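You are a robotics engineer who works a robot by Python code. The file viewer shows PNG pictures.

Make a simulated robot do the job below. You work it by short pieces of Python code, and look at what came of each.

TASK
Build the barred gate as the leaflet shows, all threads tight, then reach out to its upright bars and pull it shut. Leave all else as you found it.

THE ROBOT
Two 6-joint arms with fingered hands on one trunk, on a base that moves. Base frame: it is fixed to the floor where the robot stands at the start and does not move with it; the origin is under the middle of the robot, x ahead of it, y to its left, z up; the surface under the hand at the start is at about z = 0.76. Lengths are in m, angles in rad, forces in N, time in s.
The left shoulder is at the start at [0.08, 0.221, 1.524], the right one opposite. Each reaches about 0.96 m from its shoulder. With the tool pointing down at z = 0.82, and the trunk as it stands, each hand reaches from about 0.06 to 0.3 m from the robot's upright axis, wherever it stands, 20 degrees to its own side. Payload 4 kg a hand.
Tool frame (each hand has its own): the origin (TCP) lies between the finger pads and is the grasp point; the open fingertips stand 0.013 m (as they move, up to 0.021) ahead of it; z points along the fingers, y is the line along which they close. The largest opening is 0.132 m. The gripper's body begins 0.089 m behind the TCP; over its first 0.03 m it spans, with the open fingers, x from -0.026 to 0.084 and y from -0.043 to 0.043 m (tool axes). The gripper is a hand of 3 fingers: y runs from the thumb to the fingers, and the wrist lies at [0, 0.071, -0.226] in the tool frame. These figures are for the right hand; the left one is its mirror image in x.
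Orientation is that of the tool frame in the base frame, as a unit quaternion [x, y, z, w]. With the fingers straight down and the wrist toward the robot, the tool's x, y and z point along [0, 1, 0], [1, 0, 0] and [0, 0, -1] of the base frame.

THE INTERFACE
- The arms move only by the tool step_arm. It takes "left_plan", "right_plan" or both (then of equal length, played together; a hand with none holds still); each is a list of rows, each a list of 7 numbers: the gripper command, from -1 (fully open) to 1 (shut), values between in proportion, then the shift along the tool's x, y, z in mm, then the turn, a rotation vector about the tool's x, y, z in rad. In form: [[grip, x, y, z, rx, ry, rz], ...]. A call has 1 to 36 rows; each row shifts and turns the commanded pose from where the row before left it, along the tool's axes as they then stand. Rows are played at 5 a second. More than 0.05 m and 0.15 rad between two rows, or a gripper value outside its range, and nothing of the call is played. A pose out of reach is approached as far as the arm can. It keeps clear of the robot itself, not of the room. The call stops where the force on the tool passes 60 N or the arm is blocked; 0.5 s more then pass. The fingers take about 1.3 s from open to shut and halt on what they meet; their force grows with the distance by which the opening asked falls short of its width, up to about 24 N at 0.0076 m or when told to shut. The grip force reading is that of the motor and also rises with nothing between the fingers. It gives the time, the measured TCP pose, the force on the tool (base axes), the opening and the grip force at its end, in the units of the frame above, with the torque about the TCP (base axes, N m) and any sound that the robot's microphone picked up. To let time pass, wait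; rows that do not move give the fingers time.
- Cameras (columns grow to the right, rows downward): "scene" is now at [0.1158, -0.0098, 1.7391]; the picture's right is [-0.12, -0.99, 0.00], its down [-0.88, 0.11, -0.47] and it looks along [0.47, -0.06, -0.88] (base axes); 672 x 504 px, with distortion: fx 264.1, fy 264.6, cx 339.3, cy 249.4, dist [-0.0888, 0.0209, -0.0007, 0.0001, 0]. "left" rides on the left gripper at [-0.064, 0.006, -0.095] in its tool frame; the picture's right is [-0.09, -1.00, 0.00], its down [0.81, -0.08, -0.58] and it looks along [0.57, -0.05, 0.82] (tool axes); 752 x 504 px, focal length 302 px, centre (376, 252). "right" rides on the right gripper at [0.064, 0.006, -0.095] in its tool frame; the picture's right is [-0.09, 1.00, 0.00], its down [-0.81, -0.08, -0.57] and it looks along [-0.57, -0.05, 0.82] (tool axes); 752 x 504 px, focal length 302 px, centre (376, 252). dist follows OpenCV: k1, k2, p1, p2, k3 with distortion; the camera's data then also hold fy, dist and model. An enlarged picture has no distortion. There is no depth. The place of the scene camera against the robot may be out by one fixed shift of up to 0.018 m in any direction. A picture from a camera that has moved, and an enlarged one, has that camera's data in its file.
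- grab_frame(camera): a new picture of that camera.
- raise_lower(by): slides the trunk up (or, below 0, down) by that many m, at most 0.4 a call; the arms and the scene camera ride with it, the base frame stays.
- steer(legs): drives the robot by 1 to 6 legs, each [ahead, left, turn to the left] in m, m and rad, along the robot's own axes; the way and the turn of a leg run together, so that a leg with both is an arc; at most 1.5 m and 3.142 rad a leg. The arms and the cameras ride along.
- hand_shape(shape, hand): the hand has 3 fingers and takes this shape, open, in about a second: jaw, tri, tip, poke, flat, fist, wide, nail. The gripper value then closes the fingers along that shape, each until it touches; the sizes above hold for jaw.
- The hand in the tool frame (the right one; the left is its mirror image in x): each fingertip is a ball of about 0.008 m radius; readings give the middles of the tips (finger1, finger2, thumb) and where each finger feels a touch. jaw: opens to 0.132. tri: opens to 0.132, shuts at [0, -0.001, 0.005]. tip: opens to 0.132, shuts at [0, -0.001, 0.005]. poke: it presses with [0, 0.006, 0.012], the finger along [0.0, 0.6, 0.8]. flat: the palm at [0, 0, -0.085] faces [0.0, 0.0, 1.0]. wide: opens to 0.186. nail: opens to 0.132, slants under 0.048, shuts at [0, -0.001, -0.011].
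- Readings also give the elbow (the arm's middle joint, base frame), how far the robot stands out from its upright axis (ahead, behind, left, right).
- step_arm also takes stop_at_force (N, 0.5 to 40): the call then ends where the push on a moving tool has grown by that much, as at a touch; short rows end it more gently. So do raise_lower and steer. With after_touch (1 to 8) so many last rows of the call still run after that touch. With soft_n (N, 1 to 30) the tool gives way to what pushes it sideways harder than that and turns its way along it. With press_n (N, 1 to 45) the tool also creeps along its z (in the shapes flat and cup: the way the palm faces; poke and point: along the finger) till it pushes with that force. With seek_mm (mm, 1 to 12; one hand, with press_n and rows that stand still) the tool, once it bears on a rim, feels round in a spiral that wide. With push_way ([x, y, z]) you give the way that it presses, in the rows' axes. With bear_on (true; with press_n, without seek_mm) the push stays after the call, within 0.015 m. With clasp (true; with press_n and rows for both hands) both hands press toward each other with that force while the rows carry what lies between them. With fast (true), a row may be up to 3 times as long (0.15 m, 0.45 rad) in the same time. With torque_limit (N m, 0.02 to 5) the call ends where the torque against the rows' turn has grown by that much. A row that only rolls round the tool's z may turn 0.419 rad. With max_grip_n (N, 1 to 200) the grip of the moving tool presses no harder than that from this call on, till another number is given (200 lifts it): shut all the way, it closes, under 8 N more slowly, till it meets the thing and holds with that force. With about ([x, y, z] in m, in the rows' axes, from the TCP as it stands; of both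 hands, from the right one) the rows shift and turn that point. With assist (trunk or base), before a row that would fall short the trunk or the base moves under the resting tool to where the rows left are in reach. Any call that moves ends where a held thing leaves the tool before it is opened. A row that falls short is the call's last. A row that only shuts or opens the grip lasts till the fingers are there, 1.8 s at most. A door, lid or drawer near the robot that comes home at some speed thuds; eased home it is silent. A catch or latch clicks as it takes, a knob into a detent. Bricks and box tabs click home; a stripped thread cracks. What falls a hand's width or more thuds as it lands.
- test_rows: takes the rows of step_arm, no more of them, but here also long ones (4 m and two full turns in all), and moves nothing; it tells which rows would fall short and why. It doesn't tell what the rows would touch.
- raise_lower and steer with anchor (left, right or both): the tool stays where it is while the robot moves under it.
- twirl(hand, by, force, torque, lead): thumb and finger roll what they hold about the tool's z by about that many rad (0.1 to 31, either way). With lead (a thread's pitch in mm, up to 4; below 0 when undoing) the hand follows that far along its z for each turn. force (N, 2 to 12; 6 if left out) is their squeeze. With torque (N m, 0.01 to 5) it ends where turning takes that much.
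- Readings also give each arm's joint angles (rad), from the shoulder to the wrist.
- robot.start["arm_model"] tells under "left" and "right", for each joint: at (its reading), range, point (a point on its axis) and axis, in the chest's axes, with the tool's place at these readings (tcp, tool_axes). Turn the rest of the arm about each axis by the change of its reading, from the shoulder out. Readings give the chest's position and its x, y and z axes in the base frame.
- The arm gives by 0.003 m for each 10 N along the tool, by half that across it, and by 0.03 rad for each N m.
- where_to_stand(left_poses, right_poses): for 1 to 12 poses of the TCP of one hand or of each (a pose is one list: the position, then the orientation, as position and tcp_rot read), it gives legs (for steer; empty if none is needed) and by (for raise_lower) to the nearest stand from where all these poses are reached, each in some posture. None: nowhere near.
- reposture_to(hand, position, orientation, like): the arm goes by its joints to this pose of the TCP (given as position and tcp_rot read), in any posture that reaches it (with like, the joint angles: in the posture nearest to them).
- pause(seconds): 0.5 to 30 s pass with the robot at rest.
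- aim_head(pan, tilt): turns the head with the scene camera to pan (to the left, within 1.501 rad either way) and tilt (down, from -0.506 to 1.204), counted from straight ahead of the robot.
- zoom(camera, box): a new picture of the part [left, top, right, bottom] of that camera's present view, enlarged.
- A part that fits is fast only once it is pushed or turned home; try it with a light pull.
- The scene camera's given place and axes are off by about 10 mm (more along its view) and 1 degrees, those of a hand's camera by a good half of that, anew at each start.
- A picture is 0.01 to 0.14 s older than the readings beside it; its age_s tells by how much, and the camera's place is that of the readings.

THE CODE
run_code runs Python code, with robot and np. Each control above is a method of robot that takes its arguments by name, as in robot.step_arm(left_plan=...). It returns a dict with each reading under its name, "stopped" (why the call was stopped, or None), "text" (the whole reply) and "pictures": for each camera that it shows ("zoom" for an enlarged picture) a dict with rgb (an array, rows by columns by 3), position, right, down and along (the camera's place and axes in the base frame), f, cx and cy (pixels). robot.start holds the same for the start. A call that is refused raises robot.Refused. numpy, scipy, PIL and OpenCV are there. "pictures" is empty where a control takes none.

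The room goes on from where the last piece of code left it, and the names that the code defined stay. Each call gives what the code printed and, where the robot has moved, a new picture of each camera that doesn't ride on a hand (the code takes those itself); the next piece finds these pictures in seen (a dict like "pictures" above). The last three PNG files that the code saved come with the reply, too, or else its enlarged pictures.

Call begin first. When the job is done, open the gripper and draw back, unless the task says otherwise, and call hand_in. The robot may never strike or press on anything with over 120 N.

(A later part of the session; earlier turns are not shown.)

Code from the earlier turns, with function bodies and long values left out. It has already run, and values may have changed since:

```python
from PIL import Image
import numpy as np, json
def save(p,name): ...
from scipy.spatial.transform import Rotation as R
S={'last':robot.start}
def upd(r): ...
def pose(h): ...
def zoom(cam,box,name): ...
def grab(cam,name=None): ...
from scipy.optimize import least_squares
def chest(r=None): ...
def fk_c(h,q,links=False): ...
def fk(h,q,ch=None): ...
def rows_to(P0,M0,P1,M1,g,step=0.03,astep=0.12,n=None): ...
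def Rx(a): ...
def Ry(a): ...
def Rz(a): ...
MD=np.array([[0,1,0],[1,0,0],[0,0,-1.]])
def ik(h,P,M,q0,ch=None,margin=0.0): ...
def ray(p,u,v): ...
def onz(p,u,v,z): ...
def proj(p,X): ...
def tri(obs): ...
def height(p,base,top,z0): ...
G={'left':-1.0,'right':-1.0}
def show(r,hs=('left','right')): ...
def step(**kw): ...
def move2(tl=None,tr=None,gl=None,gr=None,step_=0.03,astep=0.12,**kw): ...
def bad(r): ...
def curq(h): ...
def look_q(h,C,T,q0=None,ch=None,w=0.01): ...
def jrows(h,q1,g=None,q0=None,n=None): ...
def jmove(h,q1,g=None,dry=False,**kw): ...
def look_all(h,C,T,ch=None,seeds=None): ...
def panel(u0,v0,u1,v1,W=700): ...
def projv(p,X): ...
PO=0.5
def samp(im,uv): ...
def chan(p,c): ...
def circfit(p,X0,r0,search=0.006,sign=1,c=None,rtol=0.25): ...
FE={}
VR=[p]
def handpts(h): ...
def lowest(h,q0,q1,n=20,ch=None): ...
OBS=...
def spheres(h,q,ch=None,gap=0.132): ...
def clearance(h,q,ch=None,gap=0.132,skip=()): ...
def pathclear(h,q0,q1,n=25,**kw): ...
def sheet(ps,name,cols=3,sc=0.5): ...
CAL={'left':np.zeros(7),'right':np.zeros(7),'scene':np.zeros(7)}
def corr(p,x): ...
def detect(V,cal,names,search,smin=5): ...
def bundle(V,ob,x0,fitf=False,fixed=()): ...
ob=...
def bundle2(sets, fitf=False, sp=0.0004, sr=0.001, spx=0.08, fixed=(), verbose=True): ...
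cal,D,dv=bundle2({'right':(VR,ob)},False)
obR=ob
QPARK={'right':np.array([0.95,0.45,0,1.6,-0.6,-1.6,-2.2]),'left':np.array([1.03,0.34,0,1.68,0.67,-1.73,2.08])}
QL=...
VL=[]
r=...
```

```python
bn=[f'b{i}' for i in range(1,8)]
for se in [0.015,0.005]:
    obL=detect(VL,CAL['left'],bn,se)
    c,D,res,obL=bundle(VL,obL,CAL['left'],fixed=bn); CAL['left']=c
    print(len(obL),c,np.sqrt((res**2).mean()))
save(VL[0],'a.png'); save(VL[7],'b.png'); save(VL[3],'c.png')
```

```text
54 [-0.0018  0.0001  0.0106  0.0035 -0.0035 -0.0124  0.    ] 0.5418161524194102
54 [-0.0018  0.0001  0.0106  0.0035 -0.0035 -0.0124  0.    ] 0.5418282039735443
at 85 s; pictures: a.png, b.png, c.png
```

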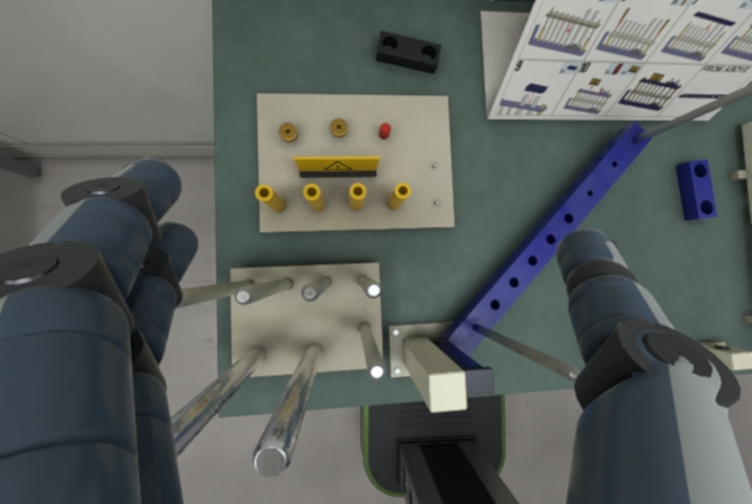

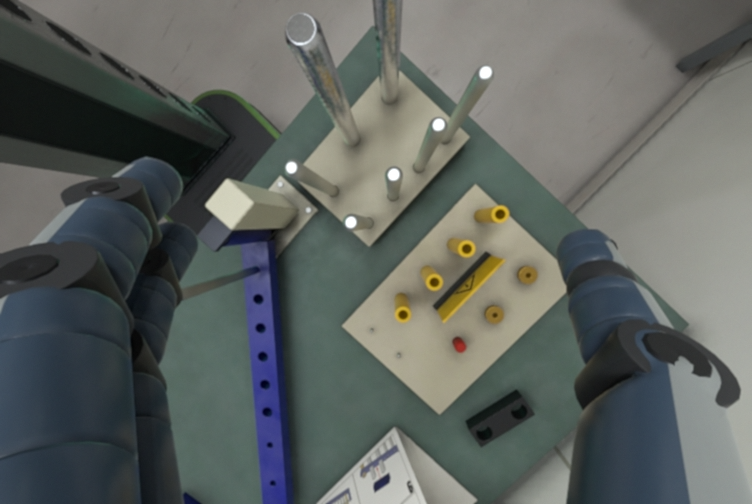

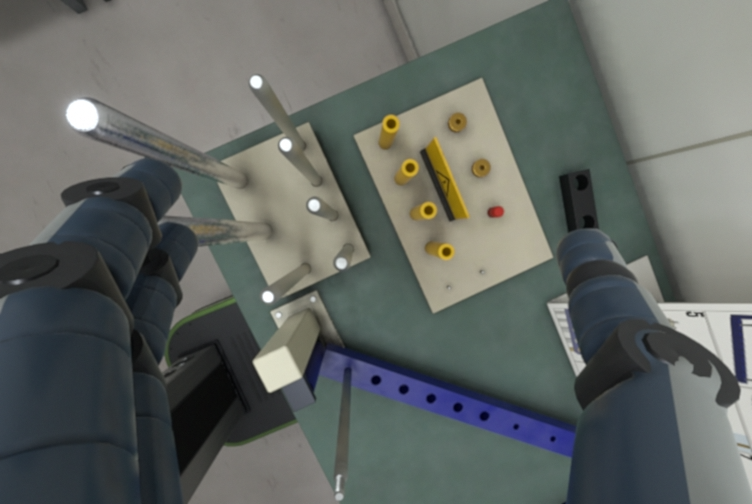

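```python
A,B,C_=[corr(VL[i],CAL['left']) for i in (0,7,3)]
pk={'t0':[(373,290),(351,222),(341,263)],'t1':[(309,295),(393,174),(314,205)],'t2':[(243,297),(438,124),(285,145)],'t3':[None,(485,73),(256,81)],'t4':[(376,372),(291,168),(267,297)],
'T0':[(270,461),(302,29),None],'T1':[None,None,(83,115)],
's0':[(403,191),(403,314),(447,252)],'s1':[(358,191),(434,282),(429,211)],'s2':[(311,192),(466,248),(410,168)],'s3':[(264,193),(500,213),(391,124)],
'n0':[(339,127),(494,314),(482,168)],'n1':[(288,131),(528,274),(458,121)],'red':[(385,128),(461,346),(499,212)],
'k0':[(390,42),(520,412),(582,182)],'k1':[(429,51),(483,434),(588,222)]}
for k,v in pk.items():
    o=[(p,*uv) for p,uv in zip((A,B,C_),v) if uv]
    if len(o)>1:
        X,e=tri(o); print(k,X,e*1000)
        FE[k]=[X,{'t':0.005,'T':0.009,'s':0.006,'n':0.0035,'r':0.006,'k':0.0125}[k[0]],None,-1 if k[0] in 'tT' else 1]
FE['T1']=[onz(C_,83,115,FE['T0'][0][2]),0.009,None,-1]; print(FE['T1'])
names=bn+['t0','t1','t2','t3','t4','s0','s1','s2','s3','n0','n1']
obL=detect(VL,CAL['left'],names,0.004)
cal,D,dv=bundle2({'right':(VR,obR),'left':(VL,obL)})
for k in D: print(k,D[k],[round(o[3]*2000,1) for o in obL if o[1]==k])
```

```text
t0 [0.4937 0.2888 1.1427] [0.7163 0.4122 0.4658]
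t1 [0.4957 0.3065 1.1757] [1.0494 0.5812 0.708 ]
t2 [0.4925 0.3284 1.1542] [0.7302 0.7311 0.4796]
t3 [0.5094 0.2734 1.2924] [0.2915 0.2915]
t4 [0.4693 0.2882 1.152 ] [0.9796 0.7229 0.2569]
T0 [0.4495 0.3176 1.1613] [0.8464 0.8464]
s0 [0.5122 0.2913 1.2104] [0.9962 0.099  0.9616]
s1 [0.5263 0.2949 1.1518] [0.8344 0.2467 0.9353]
s2 [0.5213 0.3074 1.169 ] [0.9307 0.4102 0.8735]
s3 [0.5331 0.3341 1.1146] [0.6844 0.4891 0.8787]
n0 [0.5208 0.2994 1.2084] [0.8985 0.2353 0.9832]
n1 [0.5499 0.3199 1.1398] [0.5998 0.5091 0.9845]
red [0.4983 0.2993 1.2571] [0.9532 0.0592 0.9163]
k0 [0.3899 0.3178 1.3932] [0.8452 0.261  0.8165]
k1 [0.5027 0.2982 1.2473] [0.7035 0.2817 0.9847]
[array([0.4481, 0.3514, 1.1613]), 0.009, None, -1]
rms 0.03175009005891343 cost 60.01425887479171
right [-3.0991  1.8893 -3.5016  2.1905 -2.2712 -4.6011  0.    ] +- [0.2253 0.2325 0.6799 0.5274 0.4903 0.8893 0.01  ] 
 view noise [0.3704 0.3935 0.7006 0.8951 0.654  0.8507]
left [-0.5169  1.1367 10.6305  5.5781 -5.921  -9.3926  0.    ] +- [0.5538 0.3874 0.7073 0.8578 1.1404 0.9175 0.01  ] 
 view noise [0.2784 0.1636 0.3872 0.7271 0.8176 0.7906]
b1 [0.4453 0.0755 0.8097] [np.float64(14.3), np.float64(13.7), np.float64(14.0), np.float64(14.4), np.float64(16.0), np.float64(16.4), np.float64(15.9), np.float64(14.3)]
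b2 [0.4787 0.0451 0.8098] [np.float64(14.4), np.float64(13.9), np.float64(13.8), np.float64(14.5), np.float64(15.7), np.float64(15.8), np.float64(15.7), np.float64(14.3)]
b3 [0.5121 0.0147 0.8097] [np.float64(14.3), np.float64(14.0), np.float64(13.9), np.float64(14.3), np.float64(15.4), np.float64(15.4), np.float64(15.4), np.float64(14.2)]
b4 [ 0.5455 -0.0156  0.8096] [np.float64(14.2), np.float64(13.7), np.float64(13.8), np.float64(14.3), np.float64(15.2), np.float64(15.2), np.float64(15.2), np.float64(14.1)]
b5 [ 0.5789 -0.046   0.8097] [np.float64(14.3), np.float64(14.0), np.float64(14.0), np.float64(14.6), np.float64(15.1), np.float64(15.1), np.float64(15.3), np.float64(14.3)]
b6 [ 0.6197 -0.0831  0.8097] [np.float64(8.0), np.float64(8.0), np.float64(8.2), np.float64(8.2), np.float64(8.7), np.float64(8.8), np.float64(8.0)]
b7 [ 0.6679 -0.1269  0.8097] [np.float64(8.1), np.float64(8.1), np.float64(8.1), np.float64(8.1), np.float64(8.4), np.float64(8.7), np.float64(8.0)]
c0 [ 0.3445 -0.4559  0.7877] []
c1 [ 0.3894 -0.4539  0.7875] []
c2 [ 0.4345 -0.4518  0.7876] []
c3 [ 0.4796 -0.4496  0.7876] []
c4 [ 0.5247 -0.4474  0.7876] []
c5 [ 0.5699 -0.4453  0.7876] []
c6 [ 0.625  -0.4427  0.7875] []
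c7 [ 0.6902 -0.4395  0.7876] []
c8 [ 0.7454 -0.437   0.7873] []
at 85 s; pictures: none, as the robot has not moved
```

```python
save(VL[2],'a.png'); save(VL[4],'b.png'); save(VL[1],'c.png')
```

```text
at 85 s; pictures: a.png, b.png, c.png
```

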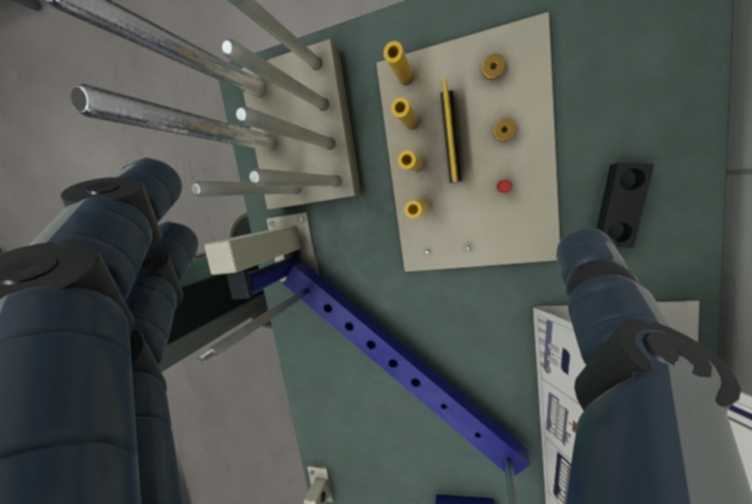

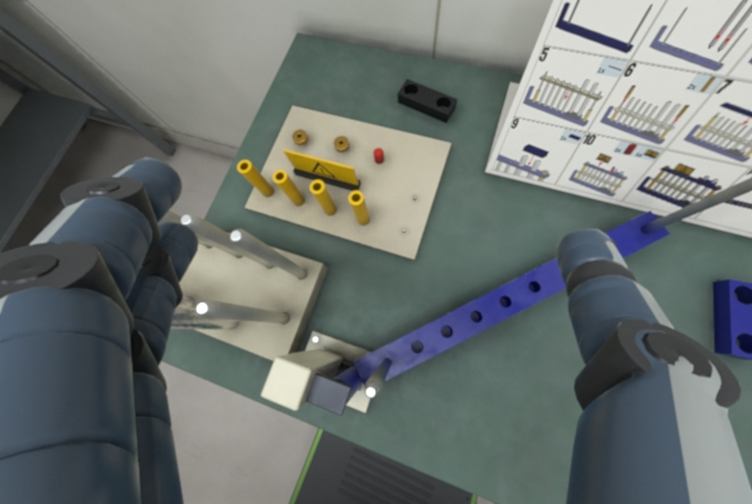

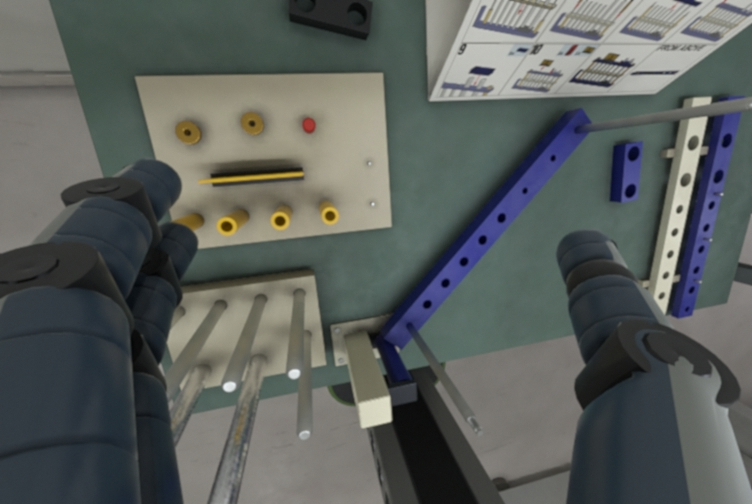

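```python
CAL.update(cal)
for k in D: FE[k][0]=D[k]
PV=[corr(VL[i],CAL['left']) for i in (0,7,3,2,4,1)]
ex={'t0':[(254,177),(236,236),(294,373)],'t1':[(241,114),(186,219),(229,387)],'t2':[(227,47),None,None],'t4':[(196,188),(202,308),(304,434)],'T0':[(80,99),None,None],
's0':[(413,209),(356,198),(331,212)],'s1':[(407,160),(317,186),(280,220)],'s2':[(400,107),(281,176),(226,226)],'s3':[(393,51),(244,166),None],
'n0':[(505,130),(341,143),(252,123)],'n1':[(493,66),(300,136),(186,132)],'red':[(505,186),(378,152),(309,124)],'k0':[(632,178),(411,88),(305,2)],'k1':[(623,232),(446,102),(358,14)]}
for k,v in ex.items():
    o=[(p,*uv) for p,uv in zip(PV,pk[k]+v) if uv]
    X,e=tri(o); print(k,X,e*1000); FE[k][0]=X
FE['t3'][0]=onz(PV[1],485,73,FE['t2'][0][2]); FE['T1'][0]=onz(PV[2],83,115,FE['T0'][0][2]); print(FE['t3'][0],FE['T1'][0])
print('post1',tri([(PV[2],339,495),(PV[3],203,358),(PV[4],371,392),(PV[5],478,432)]))
obL=detect(VL,CAL['left'],names,0.004)
cal,D,dv=bundle2({'right':(VR,obR),'left':(VL,obL)})
for k in D: 
    if k[0]!='c': print(k,D[k],[round(float(o[3])*2000,1) for o in obL if o[1]==k])
```

```text
t0 [0.4799 0.2742 0.983 ] [0.973  0.8359 0.3285 1.2863 0.6006 1.1703]
t1 [0.477  0.3292 0.9838] [1.3623 1.6146 0.6283 0.5627 1.3409 0.8023]
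t2 [0.4739 0.3841 0.9839] [0.5455 1.353  0.355  0.7608]
t4 [0.4099 0.2709 0.9833] [1.075  1.377  0.8088 1.0498 0.6414 1.2391]
T0 [0.3775 0.3441 1.0455] [0.6069 0.8055 0.2163]
s0 [0.6039 0.2242 0.8493] [1.051  1.8635 1.4919 2.4956 1.1582 4.1108]
s1 [0.6003 0.2845 0.8529] [0.8084 2.0261 1.1798 0.6965 1.2229 1.5017]
s2 [0.5972 0.3453 0.8511] [1.2535 2.3757 0.9016 1.3218 2.3996 0.9698]
s3 [0.5936 0.4052 0.8532] [0.3185 2.0567 0.9443 1.0275 1.4106]
n0 [0.719  0.3135 0.7798] [0.497  2.5517 1.3624 0.2648 0.8425 0.9488]
n1 [0.7078 0.3923 0.7804] [0.6751 2.6412 0.9872 1.3387 1.8453 1.3803]
red [0.7167 0.2415 0.7899] [0.8943 2.4631 1.9211 0.784  0.9561 1.3869]
k0 [0.8567 0.2349 0.7888] [0.2864 1.5694 1.4528 0.9267 1.9252 1.2687]
k1 [0.853  0.1683 0.7801] [1.3502 2.783  1.7434 1.3762 2.7492 1.6926]
[0.4709 0.4372 0.9839] [0.3738 0.4232 1.0455]
post1 (array([0.4119, 0.1063, 1.0203]), array([0.0015, 0.0019, 0.0005, 0.0006]))
rms 0.035472686437361144 cost 82.75352895149314
right [-3.0928  1.9119 -3.308   2.2157 -2.2824 -4.8319  0.    ] +- [0.2234 0.229  0.6388 0.5182 0.4902 0.7906 0.01  ] 
 view noise [0.3703 0.3914 0.7019 0.9015 0.6749 0.8482]
left [-0.1538  1.7176 10.7712  6.6023 -6.4022 -9.5172 -0.0001] +- [0.2028 0.208  0.653  0.4917 0.4796 0.8082 0.01  ] 
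 view noise [0.2929 0.2408 0.5961 0.5073 1.0523 0.9168]
b1 [0.4454 0.0753 0.8098] [14.3, 13.7, 14.0, 14.4, 16.0, 16.4, 15.9, 14.3]
b2 [0.4787 0.045  0.8098] [14.3, 13.8, 13.8, 14.4, 15.7, 15.7, 15.7, 14.3]
b3 [0.5121 0.0146 0.8097] [14.3, 14.0, 13.9, 14.3, 15.3, 15.4, 15.4, 14.2]
b4 [ 0.5455 -0.0157  0.8097] [14.2, 13.7, 13.8, 14.3, 15.2, 15.2, 15.2, 14.1]
b5 [ 0.5789 -0.046   0.8097] [14.3, 13.9, 14.0, 14.5, 15.0, 15.1, 15.3, 14.3]
b6 [ 0.6196 -0.0831  0.8097] [8.0, 8.0, 8.2, 8.1, 8.7, 8.8, 8.0]
b7 [ 0.6679 -0.1269  0.8098] [8.1, 8.1, 8.1, 8.1, 8.4, 8.6, 8.0]
n0 [0.7188 0.3129 0.7823] [6.4, 7.0, 7.1, 6.6, 6.2, 6.3, 6.2, 6.7]
n1 [0.7075 0.3911 0.7823] [6.3, 7.3, 7.5, 6.8, 6.5, 6.1, 6.5, 6.7]
s0 [0.603  0.2241 0.8528] [12.0, 12.2, 12.3, 12.0, 11.7, 11.5, 11.8, 12.0]
s1 [0.6001 0.2843 0.8527] [12.0, 12.0, 12.0, 11.9, 11.5, 11.2, 11.5, 11.9]
s2 [0.5972 0.3445 0.8528] [12.0, 12.2, 12.0, 12.1, 11.6, 11.6, 11.5, 12.0]
s3 [0.5943 0.4047 0.8525] [12.0, 12.0, 12.0, 11.3, 11.3, 11.3, 12.0]
t0 [0.4797 0.2735 0.983 ] [10.3, 10.5, 10.3]
t1 [0.4774 0.3286 0.9837] [9.6, 10.4, 10.4, 9.7, 10.1]
t2 [0.4747 0.3836 0.9837] [9.7, 10.0, 9.9, 10.0]
t3 [0.4728 0.4353 0.99  ] [9.9, 9.9]
t4 [0.4097 0.2701 0.983 ] [10.2, 10.5, 10.5, 9.9, 10.0]
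at 85 s; pictures: none, as the robot has not moved
```

```python
CAL.update(cal)
for k in D: FE[k][0]=D[k]
from PIL import ImageDraw
def cg(cam,name=None): 
    p=corr(grab(cam),CAL[cam]); 
    if name: save(p,name)
    return p
def cz(cam,box,name=None):
    r=robot.zoom(camera=cam,box=[int(round(b)) for b in box]); p=corr(r['pictures']['zoom'],CAL[cam])
    if name: save(p,name)
    return p
def tcp_from_cam(h,p0):
    pass
def draw(p,name,pts=(),balls=(),circs=(),lines=()):
    im=Image.fromarray(np.asarray(p['rgb']).astype('uint8')); d=ImageDraw.Draw(im)
    for X in pts:
        u,v=projv(p,X)-PO; d.line([u-5,v,u+5,v],fill=(255,0,0)); d.line([u,v-5,u,v+5],fill=(255,0,0))
    th=np.linspace(0,2*np.pi,41)
    for X,r_ in balls:
        a=np.array(X)-p['position']; a/=np.linalg.norm(a); e1=np.cross(a,[0.3,0.5,0.8]); e1/=np.linalg.norm(e1); e2=np.cross(a,e1)
        d.line([tuple(x) for x in projv(p,np.array(X)+r_*(np.outer(np.cos(th),e1)+np.outer(np.sin(th),e2)))-PO],fill=(0,255,0))
    for X,r_ in circs:
        d.line([tuple(x) for x in projv(p,np.array(X)+r_*np.stack([np.cos(th),np.sin(th),0*th],1))-PO],fill=(255,0,255))
    for a,b in lines: d.line([tuple(projv(p,a)-PO),tuple(projv(p,b)-PO)],fill=(255,128,0))
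    if name: im.save(name)
    return np.array(im)
def tips(h):
    P,M=pose(h); return [P+M@np.array(t) for t in S['last'][h+'_fingertips']]
def gval(gap): return float(np.clip(1-2*gap/0.132,-1,1))
ims=[]
for sh in ['jaw','tri','tip','nail']:
    upd(robot.hand_shape(shape=sh,hand='left'))
    r=step(left_plan=[[gval(0.024),0,0,0,0,0,0]]); print(sh,r['left_finger_gap'],r['left_fingertips'])
    ims.append(draw(cg('left'),None,balls=[(t,0.008) for t in tips('left')]))
sheet(ims,'sheet.png',2,0.75)
```

```text
jaw 0.0255 [[-0.0115, 0.0206, 0.0049], [0.0117, 0.0197, 0.005], [-0.0009, -0.0212, 0.0046]]
tri 0.025 [[-0.0119, 0.0183, 0.0038], [0.0118, 0.0184, 0.004], [0.0003, -0.018, 0.0029]]
tip 0.023 [[-0.0122, 0.0191, 0.0044], [0.0113, 0.0191, 0.0055], [0.0005, -0.0201, 0.0034]]
nail 0.0238 [[-0.0122, 0.0176, -0.0125], [0.0121, 0.0183, -0.0119], [0.0005, -0.02, -0.0131]]
at 99 s; pictures: scene, sheet.png
```

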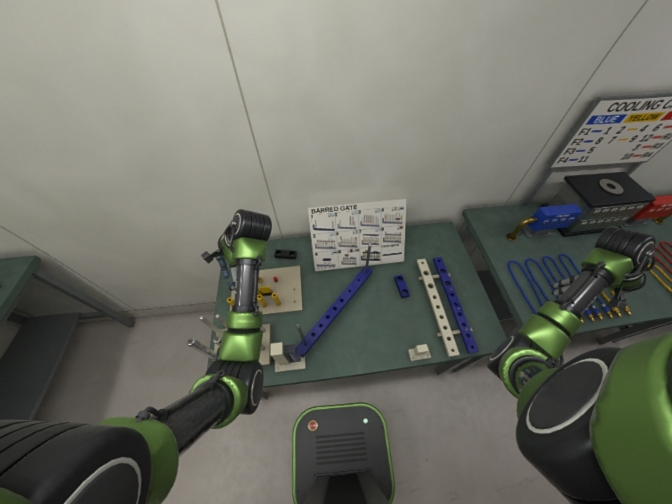

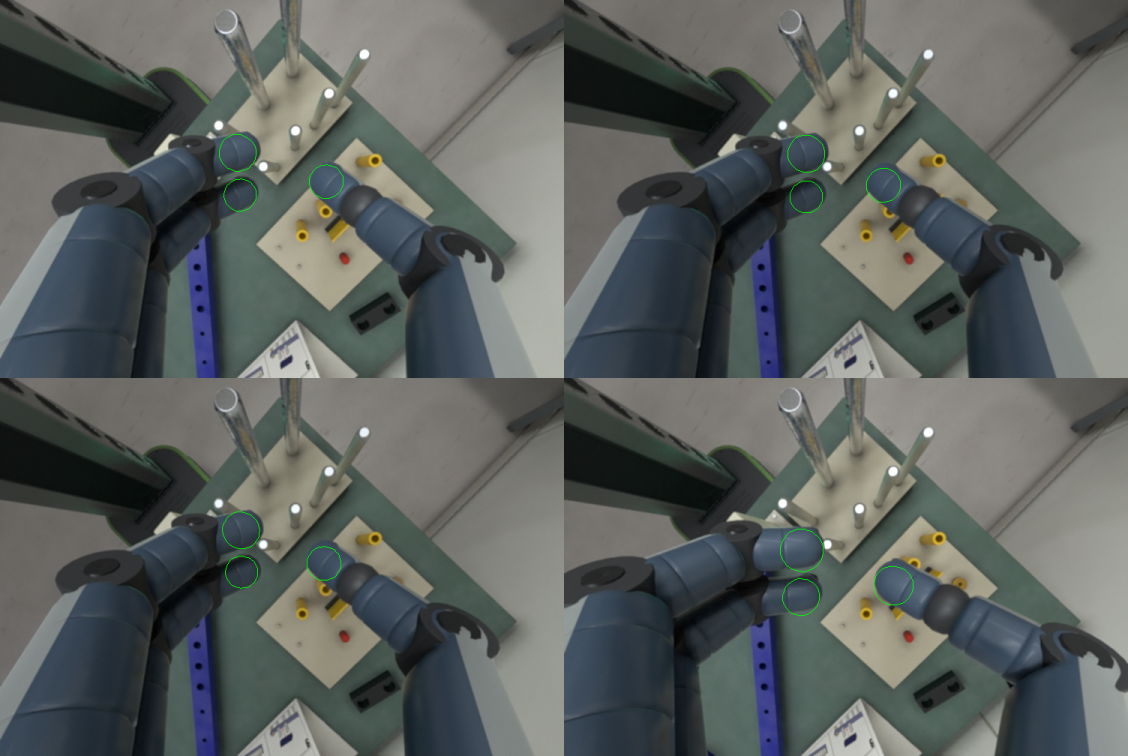

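```python
def MY(deg): return Rz(np.radians(deg))@MD
def setobs():
    for k in ['t0','t1','t2','t3','t4','T0','T1']: 
        X=FE[k][0]; OBS[k]=([X[0],X[1],0.76],list(X),0.012 if k[0]=='T' else 0.007)
for k in [k for k in OBS if k.startswith('thi')]: del OBS[k]
FE['t3'][0]=2*FE['t2'][0]-FE['t1'][0]
setobs()
gd=FE['b7'][0]-FE['b1'][0]; gd[2]=0; gd/=np.linalg.norm(gd); g0=FE['b3'][0]-0.135*gd; gn=np.array([-gd[1],gd[0],0]); print(g0,gd,np.degrees(np.arctan2(gd[1],gd[0])))
def GP(s,z,n=0): X=g0+s*gd+n*gn; X[2]=z; return X
OBS['post1']=(GP(0,0.76),GP(0,1.02),0.006);OBS['post2']=(GP(0.4,0.76),GP(0.4,1.02),0.006)
def seedq(h,P,M,ch=None):
    out=[]
    for s in [[0,0.3,0,1.6,0.5,-1.4,2.0],[0,0.3,0,1.6,-0.5,-1.4,-2.0],[0,0.1,0,1.6,0.0,-1.2,0.0]]:
        q,e=ik(h,np.array(P,float),M,s,ch); out.append((e,q))
        if e<1e-4: break
    e,q=min(out,key=lambda x:x[0]); return q,e
for dx,dy in [(0,0),(0,-0.1)]:
  cp,cR=chest(); ch=(cp+[dx,dy,0],cR)
  for yaw in [130,100,-110,-132]:
    print('base',dx,dy,'yaw',yaw)
    for P in [[0.374,0.423,1.03],[0.374,0.49,1.12],[0.54,0.49,1.12],[0.54,0.15,1.12],GP(0.345,1.12),GP(0.345,1.04)]:
        q,e=seedq('left',P,MY(yaw),ch); print('   ',np.array(P),q,round(e,4))
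```

```text
[0.4122 0.1054 0.8097] [ 0.74   -0.6726  0.    ] -42.26644321413862
base 0 0 yaw 130
    [0.374 0.423 1.03 ] [ 0.8017 -0.0553  0.      1.8706  0.7216 -1.8248  1.6535] 0.0
    [0.374 0.49  1.12 ] [ 0.9024  0.1111  0.      1.9222  0.7788 -2.0071  1.7383] 0.0172
    [0.54 0.49 1.12] [ 0.6633  0.4368  0.      1.4879  0.7248 -1.819   1.8305] 0.0
    [0.54 0.15 1.12] [-0.0374  0.1533  0.      1.8979  0.4983 -1.5431  2.4249] 0.0
    [ 0.6675 -0.1266  1.12  ] [-0.4938  0.7087  0.      1.03    0.2728 -1.0924  2.7188] 0.0
    [ 0.6675 -0.1266  1.04  ] [-0.494   0.7316  0.      0.7551  0.3234 -0.8512  2.6296] 0.0
base 0 0 yaw 100
    [0.374 0.423 1.03 ] [ 0.7366 -0.0069  0.      1.7745  0.654  -2.0071  1.2507] 0.0307
    [0.374 0.49  1.12 ] [ 0.808   0.0712  0.      1.8476  0.6672 -2.0071  1.2928] 0.0953
    [0.54 0.49 1.12] [ 0.6369  0.5329  0.      1.2886 -2.4335  2.0071 -1.7521] 0.0263
    [0.54 0.15 1.12] [-0.0001  0.2352  0.      1.788   0.7106 -1.808   1.997 ] 0.0
    [ 0.6675 -0.1266  1.12  ] [-0.4478  0.7978  0.      0.8673  0.5812 -1.2655  2.1295] 0.0
    [ 0.6675 -0.1266  1.04  ] [-0.448   0.8788  0.      0.4764  0.6651 -1.0129  1.9311] 0.0
base 0 0 yaw -110
    [0.374 0.423 1.03 ] [ 0.4678 -0.2023  0.      2.0136 -0.4741 -1.2961 -2.3793] 0.0
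    [0.374 0.49  1.12 ] [ 0.6455 -0.041   0.      2.128  -0.359  -1.4816 -2.6461] 0.0
    [0.54 0.49 1.12] [ 0.4367  0.3189  0.      1.668  -0.4738 -1.4659 -2.4341] 0.0
    [0.54 0.15 1.12] [-0.3026  0.2575  0.      1.7574 -0.7375 -1.8788 -1.9001] 0.0
    [ 0.6675 -0.1266  1.12  ] [-0.6312  1.1369  0.      0.211   2.4788  1.5489  1.9384] 0.0144
    [ 0.6675 -0.1266  1.04  ] [-0.6293  1.0325  0.      0.211   2.4746  1.4223  2.0177] 0.0385
base 0 0 yaw -132
    [0.374 0.423 1.03 ] [ 0.5469 -0.2389  0.      2.0454 -0.2039 -1.1391 -2.8295] 0.0
    [0.374 0.49  1.12 ] [ 0.7005 -0.0669  0.      2.1527 -0.1051 -1.3939 -3.002 ] 0.0083
    [0.54 0.49 1.12] [ 0.4846  0.282   0.      1.7215 -0.2296 -1.3441 -2.8135] 0.0
    [0.54 0.15 1.12] [-0.2878  0.1922  0.      1.8472 -0.6209 -1.671  -2.1986] 0.0
    [ 0.6675 -0.1266  1.12  ] [-0.6356  0.9909  0.      0.4963 -0.699  -1.4443 -1.5918] 0.0
    [ 0.6675 -0.1266  1.04  ] [-0.6338  1.0205  0.      0.211   2.4003  1.2166  1.736 ] 0.0192
base 0 -0.1 yaw 130
    [0.374 0.423 1.03 ] [ 0.962   0.1492  0.      1.6327  0.7157 -1.9026  1.5078] 0.0
    [0.374 0.49  1.12 ] [ 1.026   0.321   0.      1.6244 -2.3863  2.0071 -1.5586] 0.0247
    [0.54 0.49 1.12] [ 0.7964  0.6312  0.      1.1648  0.7181 -1.8068  1.6444] 0.0
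    [0.54 0.15 1.12] [ 0.2007  0.1736  0.      1.871   0.6034 -1.6484  2.2413] 0.0
    [ 0.6675 -0.1266  1.12  ] [-0.3403  0.5754  0.      1.2624  0.3547 -1.2328  2.5966] 0.0
    [ 0.6675 -0.1266  1.04  ] [-0.3405  0.5637  0.      1.0489  0.3937 -1.023   2.5059] 0.0
base 0 -0.1 yaw 100
    [0.374 0.423 1.03 ] [ 0.8909  0.1961  0.      1.4964 -2.5567  2.0071 -2.0748] 0.0462
    [0.374 0.49  1.12 ] [ 0.9507  0.347   0.      1.4529 -2.5431  2.0071 -2.0435] 0.1019
    [0.54 0.49 1.12] [ 0.7724  0.7803  0.      0.8793 -2.5102  2.0071 -1.9857] 0.0107
    [0.54 0.15 1.12] [ 0.2193  0.2626  0.      1.7493  0.7579 -1.9325  1.8355] 0.0
    [ 0.6675 -0.1266  1.12  ] [-0.2977  0.66    0.      1.116   0.6171 -1.4408  2.0679] 0.0
    [ 0.6675 -0.1266  1.04  ] [-0.2979  0.6671  0.      0.8705  0.6497 -1.2481  1.9235] 0.0
base 0 -0.1 yaw -110
    [0.374 0.423 1.03 ] [ 0.7189 -0.0521  0.      1.8675 -0.3382 -1.203  -2.6169] 0.0
    [0.374 0.49  1.12 ] [ 0.8432  0.1312  0.      1.9257 -0.2434 -1.4014 -2.804 ] 0.0
    [0.54 0.49 1.12] [ 0.6079  0.4499  0.      1.4672 -0.3902 -1.3359 -2.5509] 0.0
    [0.54 0.15 1.12] [-0.0829  0.2093  0.      1.8237 -0.6825 -1.7634 -2.0667] 0.0
    [ 0.6675 -0.1266  1.12  ] [-0.5064  0.8248  0.      0.8166  2.4455  1.7264  1.646 ] 0.0
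    [ 0.6675 -0.1266  1.04  ] [-0.5066  1.0581  0.      0.1084  2.437   1.3605  1.9507] 0.0
base 0 -0.1 yaw -132
    [0.374 0.423 1.03 ] [ 0.7482 -0.0745  0.      1.8864 -0.1067 -1.1168 -3.002 ] 0.0165
    [0.374 0.49  1.12 ] [ 0.9425  0.1176  0.      1.9377  0.1028 -1.3606  3.002 ] 0.0179
    [0.54 0.49 1.12] [ 0.6552  0.4217  0.      1.5117 -0.1231 -1.2475 -2.9616] 0.0
    [0.54 0.15 1.12] [-0.0541  0.1494  0.      1.903  -0.5226 -1.5692 -2.3805] 0.0
    [ 0.6675 -0.1266  1.12  ] [-0.505   0.7146  0.      1.0195 -0.6749 -1.5525 -1.8499] 0.0
    [ 0.6675 -0.1266  1.04  ] [-0.5052  0.7398  0.      0.7401 -0.6939 -1.3553 -1.6881] 0.0
at 99 s; pictures: none, as the robot has not moved
```

```python
def goto(h,P,M=None,g=None,step_=0.03,astep=0.12,fix=False,**kw):
    M=pose(h)[1] if M is None else M; a={'left':('tl','gl'),'right':('tr','gr')}[h]
    r=move2(**{a[0]:(np.array(P,float),M),a[1]:g},step_=step_,astep=astep,**kw)
    if fix and not bad(r): r=move2(**{a[0]:(np.array(P,float),M),a[1]:g})
    return r
def rel(h,d=(0,0,0),rv=(0,0,0),g=None,n=None,step_=0.01,hold=0,**kw):
    P,M=pose(h); gg=G[h] if g is None else g
    rows=rows_to(P,M,P+np.array(d,float),R.from_rotvec(rv).as_matrix()@M,gg,step=step_,n=n)+[[gg,0,0,0,0,0,0]]*hold
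    return step(**{h+'_plan':rows},**kw)
def grip(h,g,n=1,**kw): return step(**{h+'_plan':[[float(g),0,0,0,0,0,0]]*n},**kw)
def cpath(h,P1,M1,n=12,gap=0.06,skip=()):
    P0,M0=pose(h); rv=R.from_matrix(M0.T@M1).as_rotvec(); q=curq(h); worst=(9,); em=0
    for i in range(1,n+1):
        q,e=ik(h,P0+(np.array(P1)-P0)*i/n,M0@R.from_rotvec(rv*i/n).as_matrix(),q); em=max(em,e)
        c=clearance(h,q,gap=gap,skip=skip); worst=min(worst,c,key=lambda x:x[0])
    return round(em,4),worst,q
upd(robot.hand_shape(shape='tip',hand='left')); grip('left',gval(0.07))
X=FE['T1'][0]; tgt=np.array([X[0],X[1],1.10])
print(cpath('left',tgt,MY(-108)))
r=goto('left',tgt,MY(-108),fix=True); show(r,['left'])
p=cg('left'); draw(p,'a.png',circs=[(FE['T1'][0],0.009),(FE['T0'][0],0.009)])
print(pose('left'))
```

```text
(np.float64(0.0), (np.float64(0.03756957322344054), 'T0', 0), array([ 0.463 , -0.1516,  0.    ,  2.1769, -0.4766, -1.5036, -2.4449]))
t 103.8 stopped None
  left [0.3727 0.424  1.0993] F [0.3, -0.3, -0.8] M [0.0, -0.03, 0.0] gap 0.0698 gf 0.0 q [ 0.47 -0.16  0.    2.19 -0.48 -1.51 -2.45]
  >> left joints allow a turn about the tool's z of: [0.524, -0.873]
(array([0.3727, 0.424 , 1.0993]), array([[ 0.9513, -0.3081, -0.002 ],
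       [-0.3081, -0.9514,  0.0003],
       [-0.002 ,  0.0003, -1.    ]]))
at 104 s; pictures: scene, a.png
```

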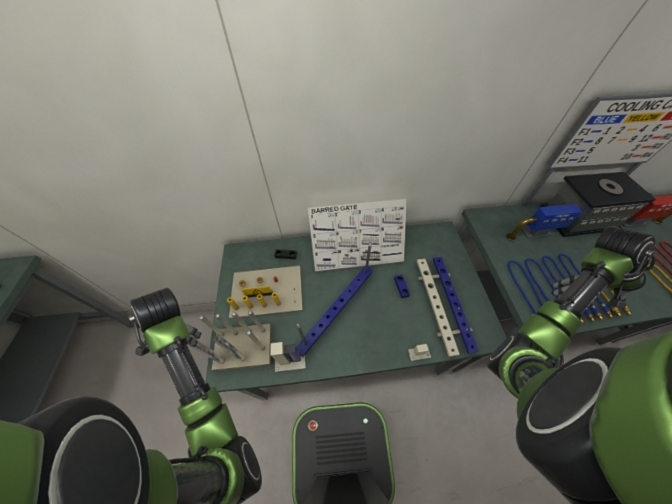

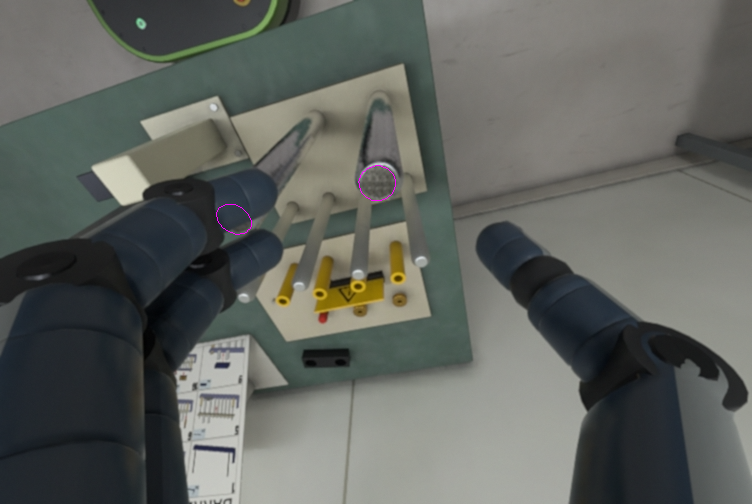

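```python
def zat(cam,X,half=63,name=None,p=None):
    p=p or cg(cam); u,v=projv(p,X); Hh,W=p['rgb'].shape[:2]; hv=half*Hh/W
    u=np.clip(u,half,W-half); v=np.clip(v,hv,Hh-hv)
    return cz(cam,[u-half,v-hv,u+half,v+hv],name)
z=zat('left',[0.374,0.423,0.98],110,p=p)
draw(z,'a.png',circs=[(FE['T1'][0],0.009),(FE['T1'][0]-[0,0,0.003],0.012),([0.3738,0.4232,0.79],0.012)])
```

```text
at 104 s; pictures: a.png
```

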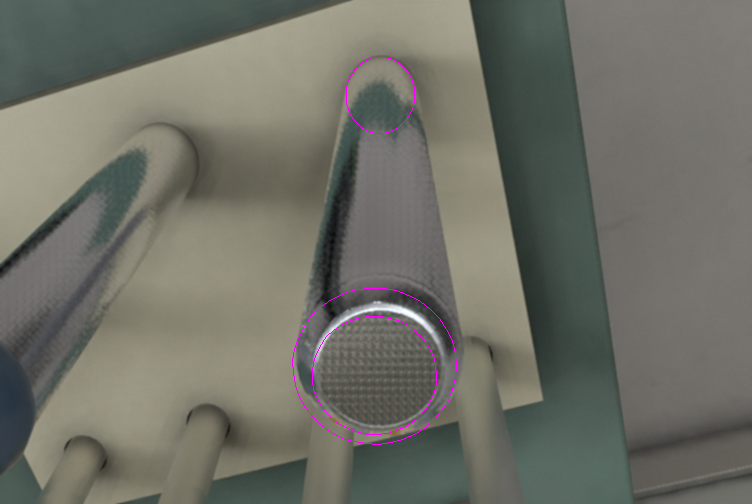

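```python
M=MY(-108); X=onz(z,380,370,1.0455); print(X)
tgt=X-0.0012*M[:,1]; tgt[2]=1.031
grip('left',gval(0.05))
r=goto('left',tgt,M,step_=0.012,stop_at_force=5); show(r,['left'])
r=goto('left',tgt,M); show(r,['left'])
r=grip('left',1); show(r,['left']); print(r['left_fingertips'])
cg('left','a.png');
```

```text
[0.3728 0.4242 1.0455]
t 108.5 stopped None
  left [0.3729 0.4246 1.0302] F [-0.1, -0.7, -0.4] M [0.0, 0.0, 0.01] gap 0.05 gf 0.1 q [ 0.47 -0.2   0.    2.02 -0.49 -1.32 -2.35]
  >> left joints allow a turn about the tool's z of: [0.524, -1.047]
t 108.9 stopped None
  left [0.3731 0.4243 1.0324] F [1.0, 0.5, -1.0] M [0.04, -0.02, 0.0] gap 0.05 gf 0.1 q [ 0.47 -0.2   0.    2.02 -0.49 -1.32 -2.36]
  >> left joints allow a turn about the tool's z of: [0.524, -1.047]
t 110.7 stopped None
  left [0.3734 0.4244 1.0319] F [-0.4, -1.0, 0.2] M [-0.08, 0.03, -0.01] gap 0.0164 gf 17.1 q [ 0.47 -0.2   0.    2.02 -0.48 -1.32 -2.36]
  >> left joints allow a turn about the tool's z of: [0.524, -1.047]
[[-0.0116, 0.0161, 0.0051], [0.0122, 0.0165, 0.0049], [0.0002, -0.0154, 0.0033]]
at 111 s; pictures: scene, a.png
```

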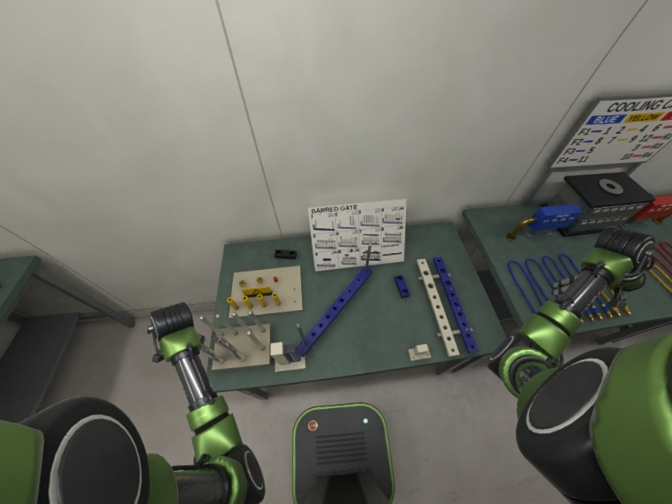

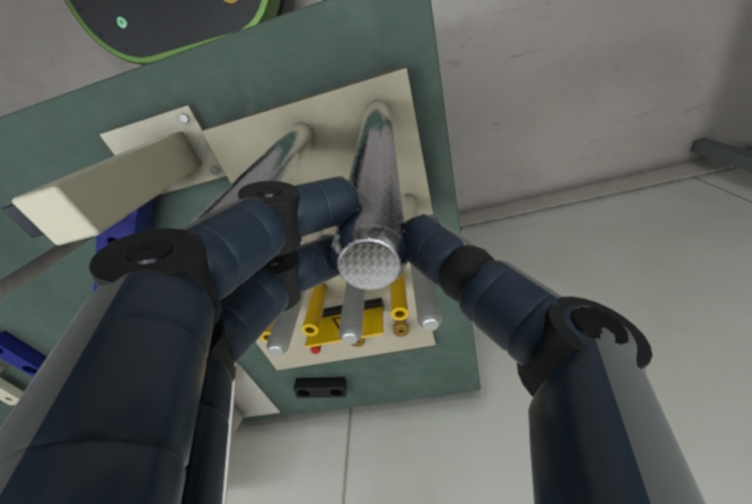

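```python
r=rel('left',[0,0,0.012],step_=0.003,hold=3); show(r,['left'])
r=rel('left',[0,0,0.06],step_=0.006,hold=3,stop_at_force=12); show(r,['left']); print(r['left_fingertips'])
p=cg('left','a.png')
sc=grab('scene'); z=zat('scene',[0.374,0.423,0.9],56,'b.png',p=sc)
```

```text
t 112.2 stopped None
  left [0.3746 0.4249 1.0438] F [0.2, -1.2, -2.7] M [-0.02, 0.03, 0.0] gap 0.0161 gf 23.9 q [ 0.47 -0.19  0.    2.05 -0.48 -1.35 -2.38]
  >> left joints allow a turn about the tool's z of: [0.524, -1.047]
t 115.4 stopped None
  left [0.3736 0.4242 1.1034] F [0.5, -0.4, -3.0] M [0.0, -0.02, 0.0] gap 0.0165 gf 23.8 q [ 0.47 -0.15  0.    2.2  -0.47 -1.52 -2.46]
  >> left joints allow a turn about the tool's z of: [0.524, -0.873]
[[-0.0121, 0.0155, 0.005], [0.0122, 0.0165, 0.0049], [0.0002, -0.0154, 0.0033]]
at 115 s; pictures: scene, a.png, b.png
```

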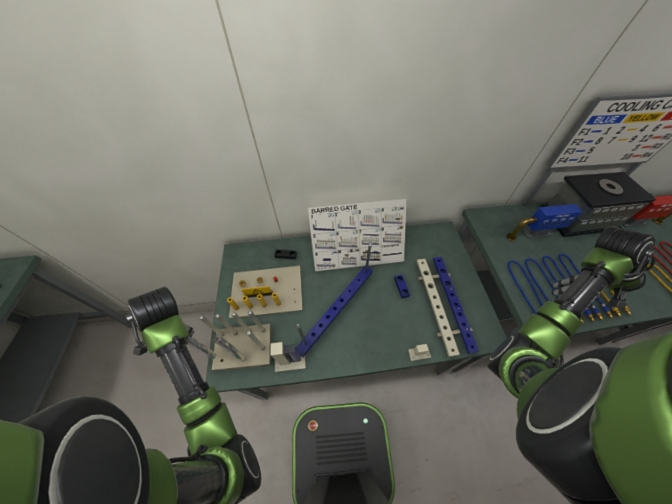

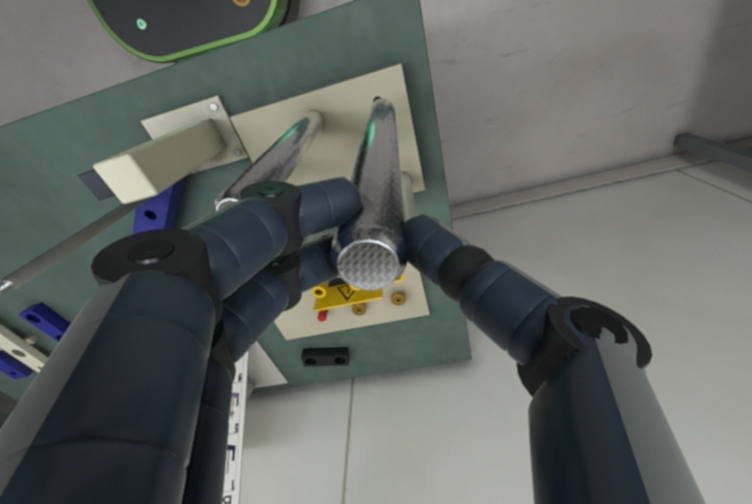

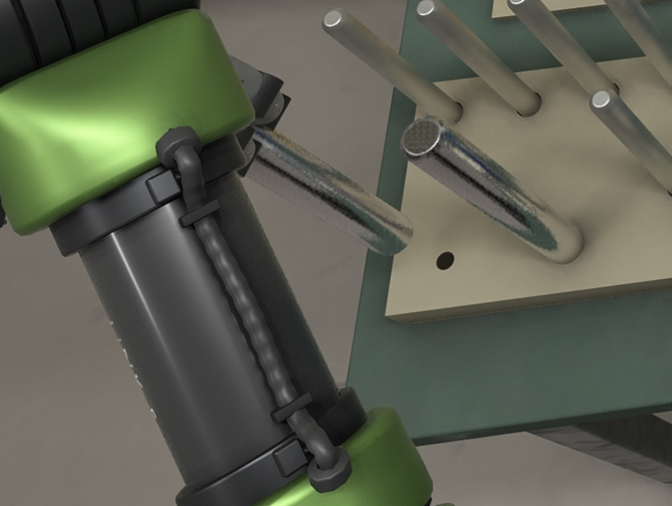

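```python
del OBS['T1']
def route(h,wps,step_=0.015,astep=0.08,gap=0.03,**kw):
    for P,M in wps:
        if np.isscalar(M): M=MY(M)
        c=cpath(h,np.array(P,float),M,gap=gap,n=6)
        if c[0]>0.002 or c[1][0]<0.008: print('NOT OK',P,c); return None
        r=goto(h,P,M,step_=step_,astep=astep,**kw)
        if bad(r): show(r,[h]); return None
    return r
r=route('left',[([0.378,0.43,1.125],-108),([0.39,0.495,1.125],-100),([0.54,0.495,1.125],-105),([0.54,0.15,1.125],-135),(GP(0.345,1.10),-160)])
show(r,['left'])
p=cg('left','a.png')
for q,P,M in look_all('right',[0.47,-0.27,0.98],[0.66,-0.12,0.86]): print('  ',q,P,M[:,2],clearance('right',q))
```

```text
t 131.0 stopped None
  left [ 0.6663 -0.1257  1.1012] F [0.3, -0.5, -3.0] M [0.03, -0.02, 0.0] gap 0.0167 gf 24.3 q [-0.62  0.78  0.    0.86 -0.59 -1.25 -2.09]
  >> left joints allow a turn about the tool's z of: [0.698, -0.524]
   [-0.1061 -0.1877  0.      1.4145  1.1364  0.3229  2.3453] [ 0.553  -0.2089  0.929 ] [ 0.6514  0.0434 -0.7575] (np.float64(0.10460207097815116), 'post2', 2)
   [-0.0623 -0.1455  0.      1.5054  2.2906  0.4244  1.4599] [ 0.5524 -0.2091  0.9278] [ 0.492   0.1678 -0.8542] (np.float64(0.11625166243960357), 'post2', 2)
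   [ 0.02   -0.0661  0.      1.512  -0.3477 -0.6964 -1.9253] [ 0.5516 -0.2088  0.9267] [ 0.3455  0.3359 -0.8763] (np.float64(0.12962523883220226), 'post2', 2)
   [ 0.1174  0.0353  0.      1.4333 -0.0729 -0.9584 -1.9337] [ 0.5506 -0.2081  0.9261] [ 0.2339  0.522  -0.8202] (np.float64(0.12391489866046645), 'table')
   [ 0.2139  0.1461  0.      1.2742  0.1407 -1.1681 -1.8696] [ 0.5497 -0.2072  0.9258] [ 0.1744  0.6979 -0.6947] (np.float64(0.10288605990939292), 'table')
   [ 0.3008  0.2635  0.      1.0364  0.3387 -1.3137 -1.7855] [ 0.5489 -0.206   0.926 ] [ 0.1759  0.8366 -0.5187] (np.float64(0.08976178517146216), 'table')
   [ 0.3737  0.407   0.      0.6869  0.5368 -1.3848 -1.721 ] [ 0.5485 -0.2049  0.9267] [ 0.2384  0.9172 -0.3191] (np.float64(0.08654016516955121), 'table')
   [ 0.1616  0.0634  0.      0.614   2.5432 -1.3777 -0.2439] [ 0.5528 -0.2063  0.9318] [ 0.9754  0.0723 -0.2084] (np.float64(0.09353758862793737), 'table')
at 131 s; pictures: scene, a.png
```

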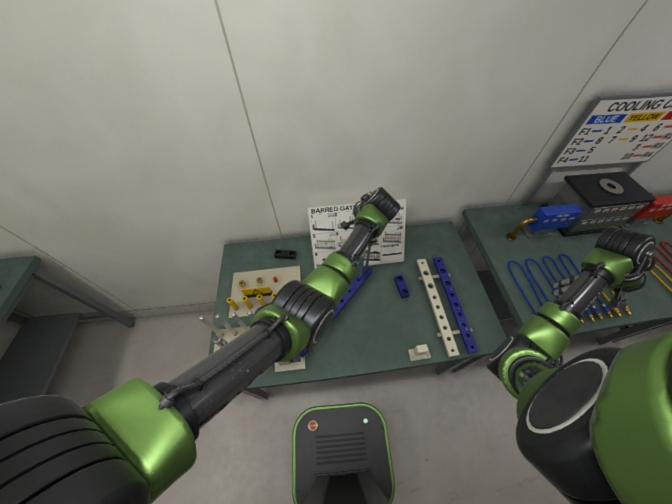

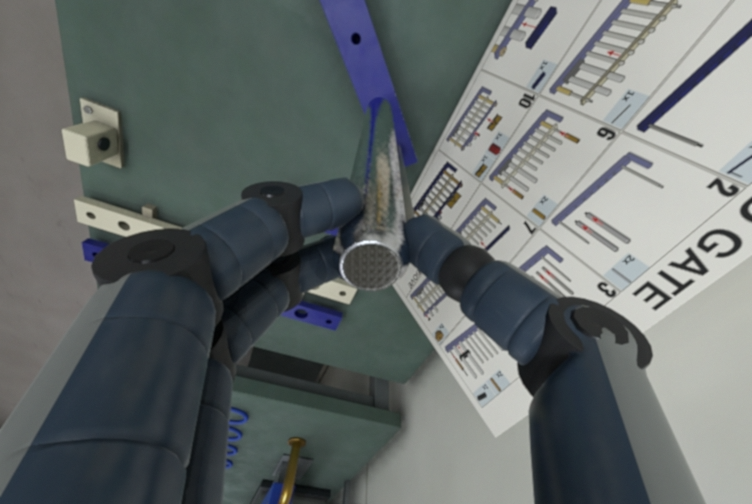

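```python
OBS['stop']=([0.36,-0.345,0.76],[0.36,-0.345,0.81],0.03)
for C in ([0.47,-0.27,0.91],):
  for q,P,M in look_all('right',C,[0.655,-0.115,0.85]): print('  ',q,P,M[:,2],clearance('right',q),pathclear('right',curq('right'),q))
```

```text
[ 0.0438 -0.0862  0.      1.2589  2.2887  0.1608  1.7301] [ 0.557  -0.2009  0.8804] [ 0.5387  0.3793 -0.7523] (np.float64(0.08752456202210401), 'table') (np.float64(0.08752456202210401), 'table')
   [ 0.1408 -0.0084  0.      1.2447  0.0934 -0.4523 -2.1286] [ 0.5562 -0.2003  0.8794] [ 0.3996  0.5536 -0.7306] (np.float64(0.08868836589475038), 'table') (np.float64(0.08868836589475038), 'table')
   [ 0.2347  0.1137  0.      1.1023  0.3479 -0.7368 -2.1586] [ 0.5553 -0.1994  0.8789] [ 0.2924  0.7214 -0.6277] (np.float64(0.06304688035108419), 'table') (np.float64(0.06304688035108408), 'table')
   [ 0.3148  0.2856  0.      0.7999  0.5382 -0.9342 -2.1403] [ 0.5545 -0.1983  0.8789] [ 0.2334  0.857  -0.4594] (np.float64(0.04448700913116099), 'table') (np.float64(0.04448700913116099), 'table')
at 131 s; pictures: none, as the robot has not moved
```

```python
OBS['rail']=(GP(-0.02,0.795),GP(0.42,0.795),0.024)
QOBS7=np.array([0.2347,0.1137,0,1.1023,0.3479,-0.7368,-2.1586]); print(pathclear('right',curq('right'),QOBS7))
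r=jmove('right',QOBS7); show(r)
pr=cg('right','a.png')
z=zat('right',GP(0.345,0.835),63,p=pr); draw(z,'b.png',circs=[(GP(0.345,0.8097),0.004)])
```

```text
(np.float64(0.06305835305091523), 'table')
path n 18 min [ 0.3601 -0.7167  0.879 ] max [ 0.5758 -0.1994  1.1656]
t 135.1 stopped None
  left [ 0.6664 -0.1259  1.1014] F [-0.8, -0.3, -2.1] M [0.0, -0.02, -0.02] gap 0.0163 gf 24.5 q [-0.62  0.78  0.    0.86 -0.59 -1.25 -2.09]
  right [ 0.556  -0.1983  0.877 ] F [-0.2, 0.7, -0.1] M [0.01, 0.02, -0.02] gap 0.1315 gf 0.0 q [ 0.24  0.12  0.    1.1   0.35 -0.74 -2.17]
  >> right joints allow a turn about the tool's z of: [1.571, -0.349]
at 135 s; pictures: scene, a.png, b.png
```

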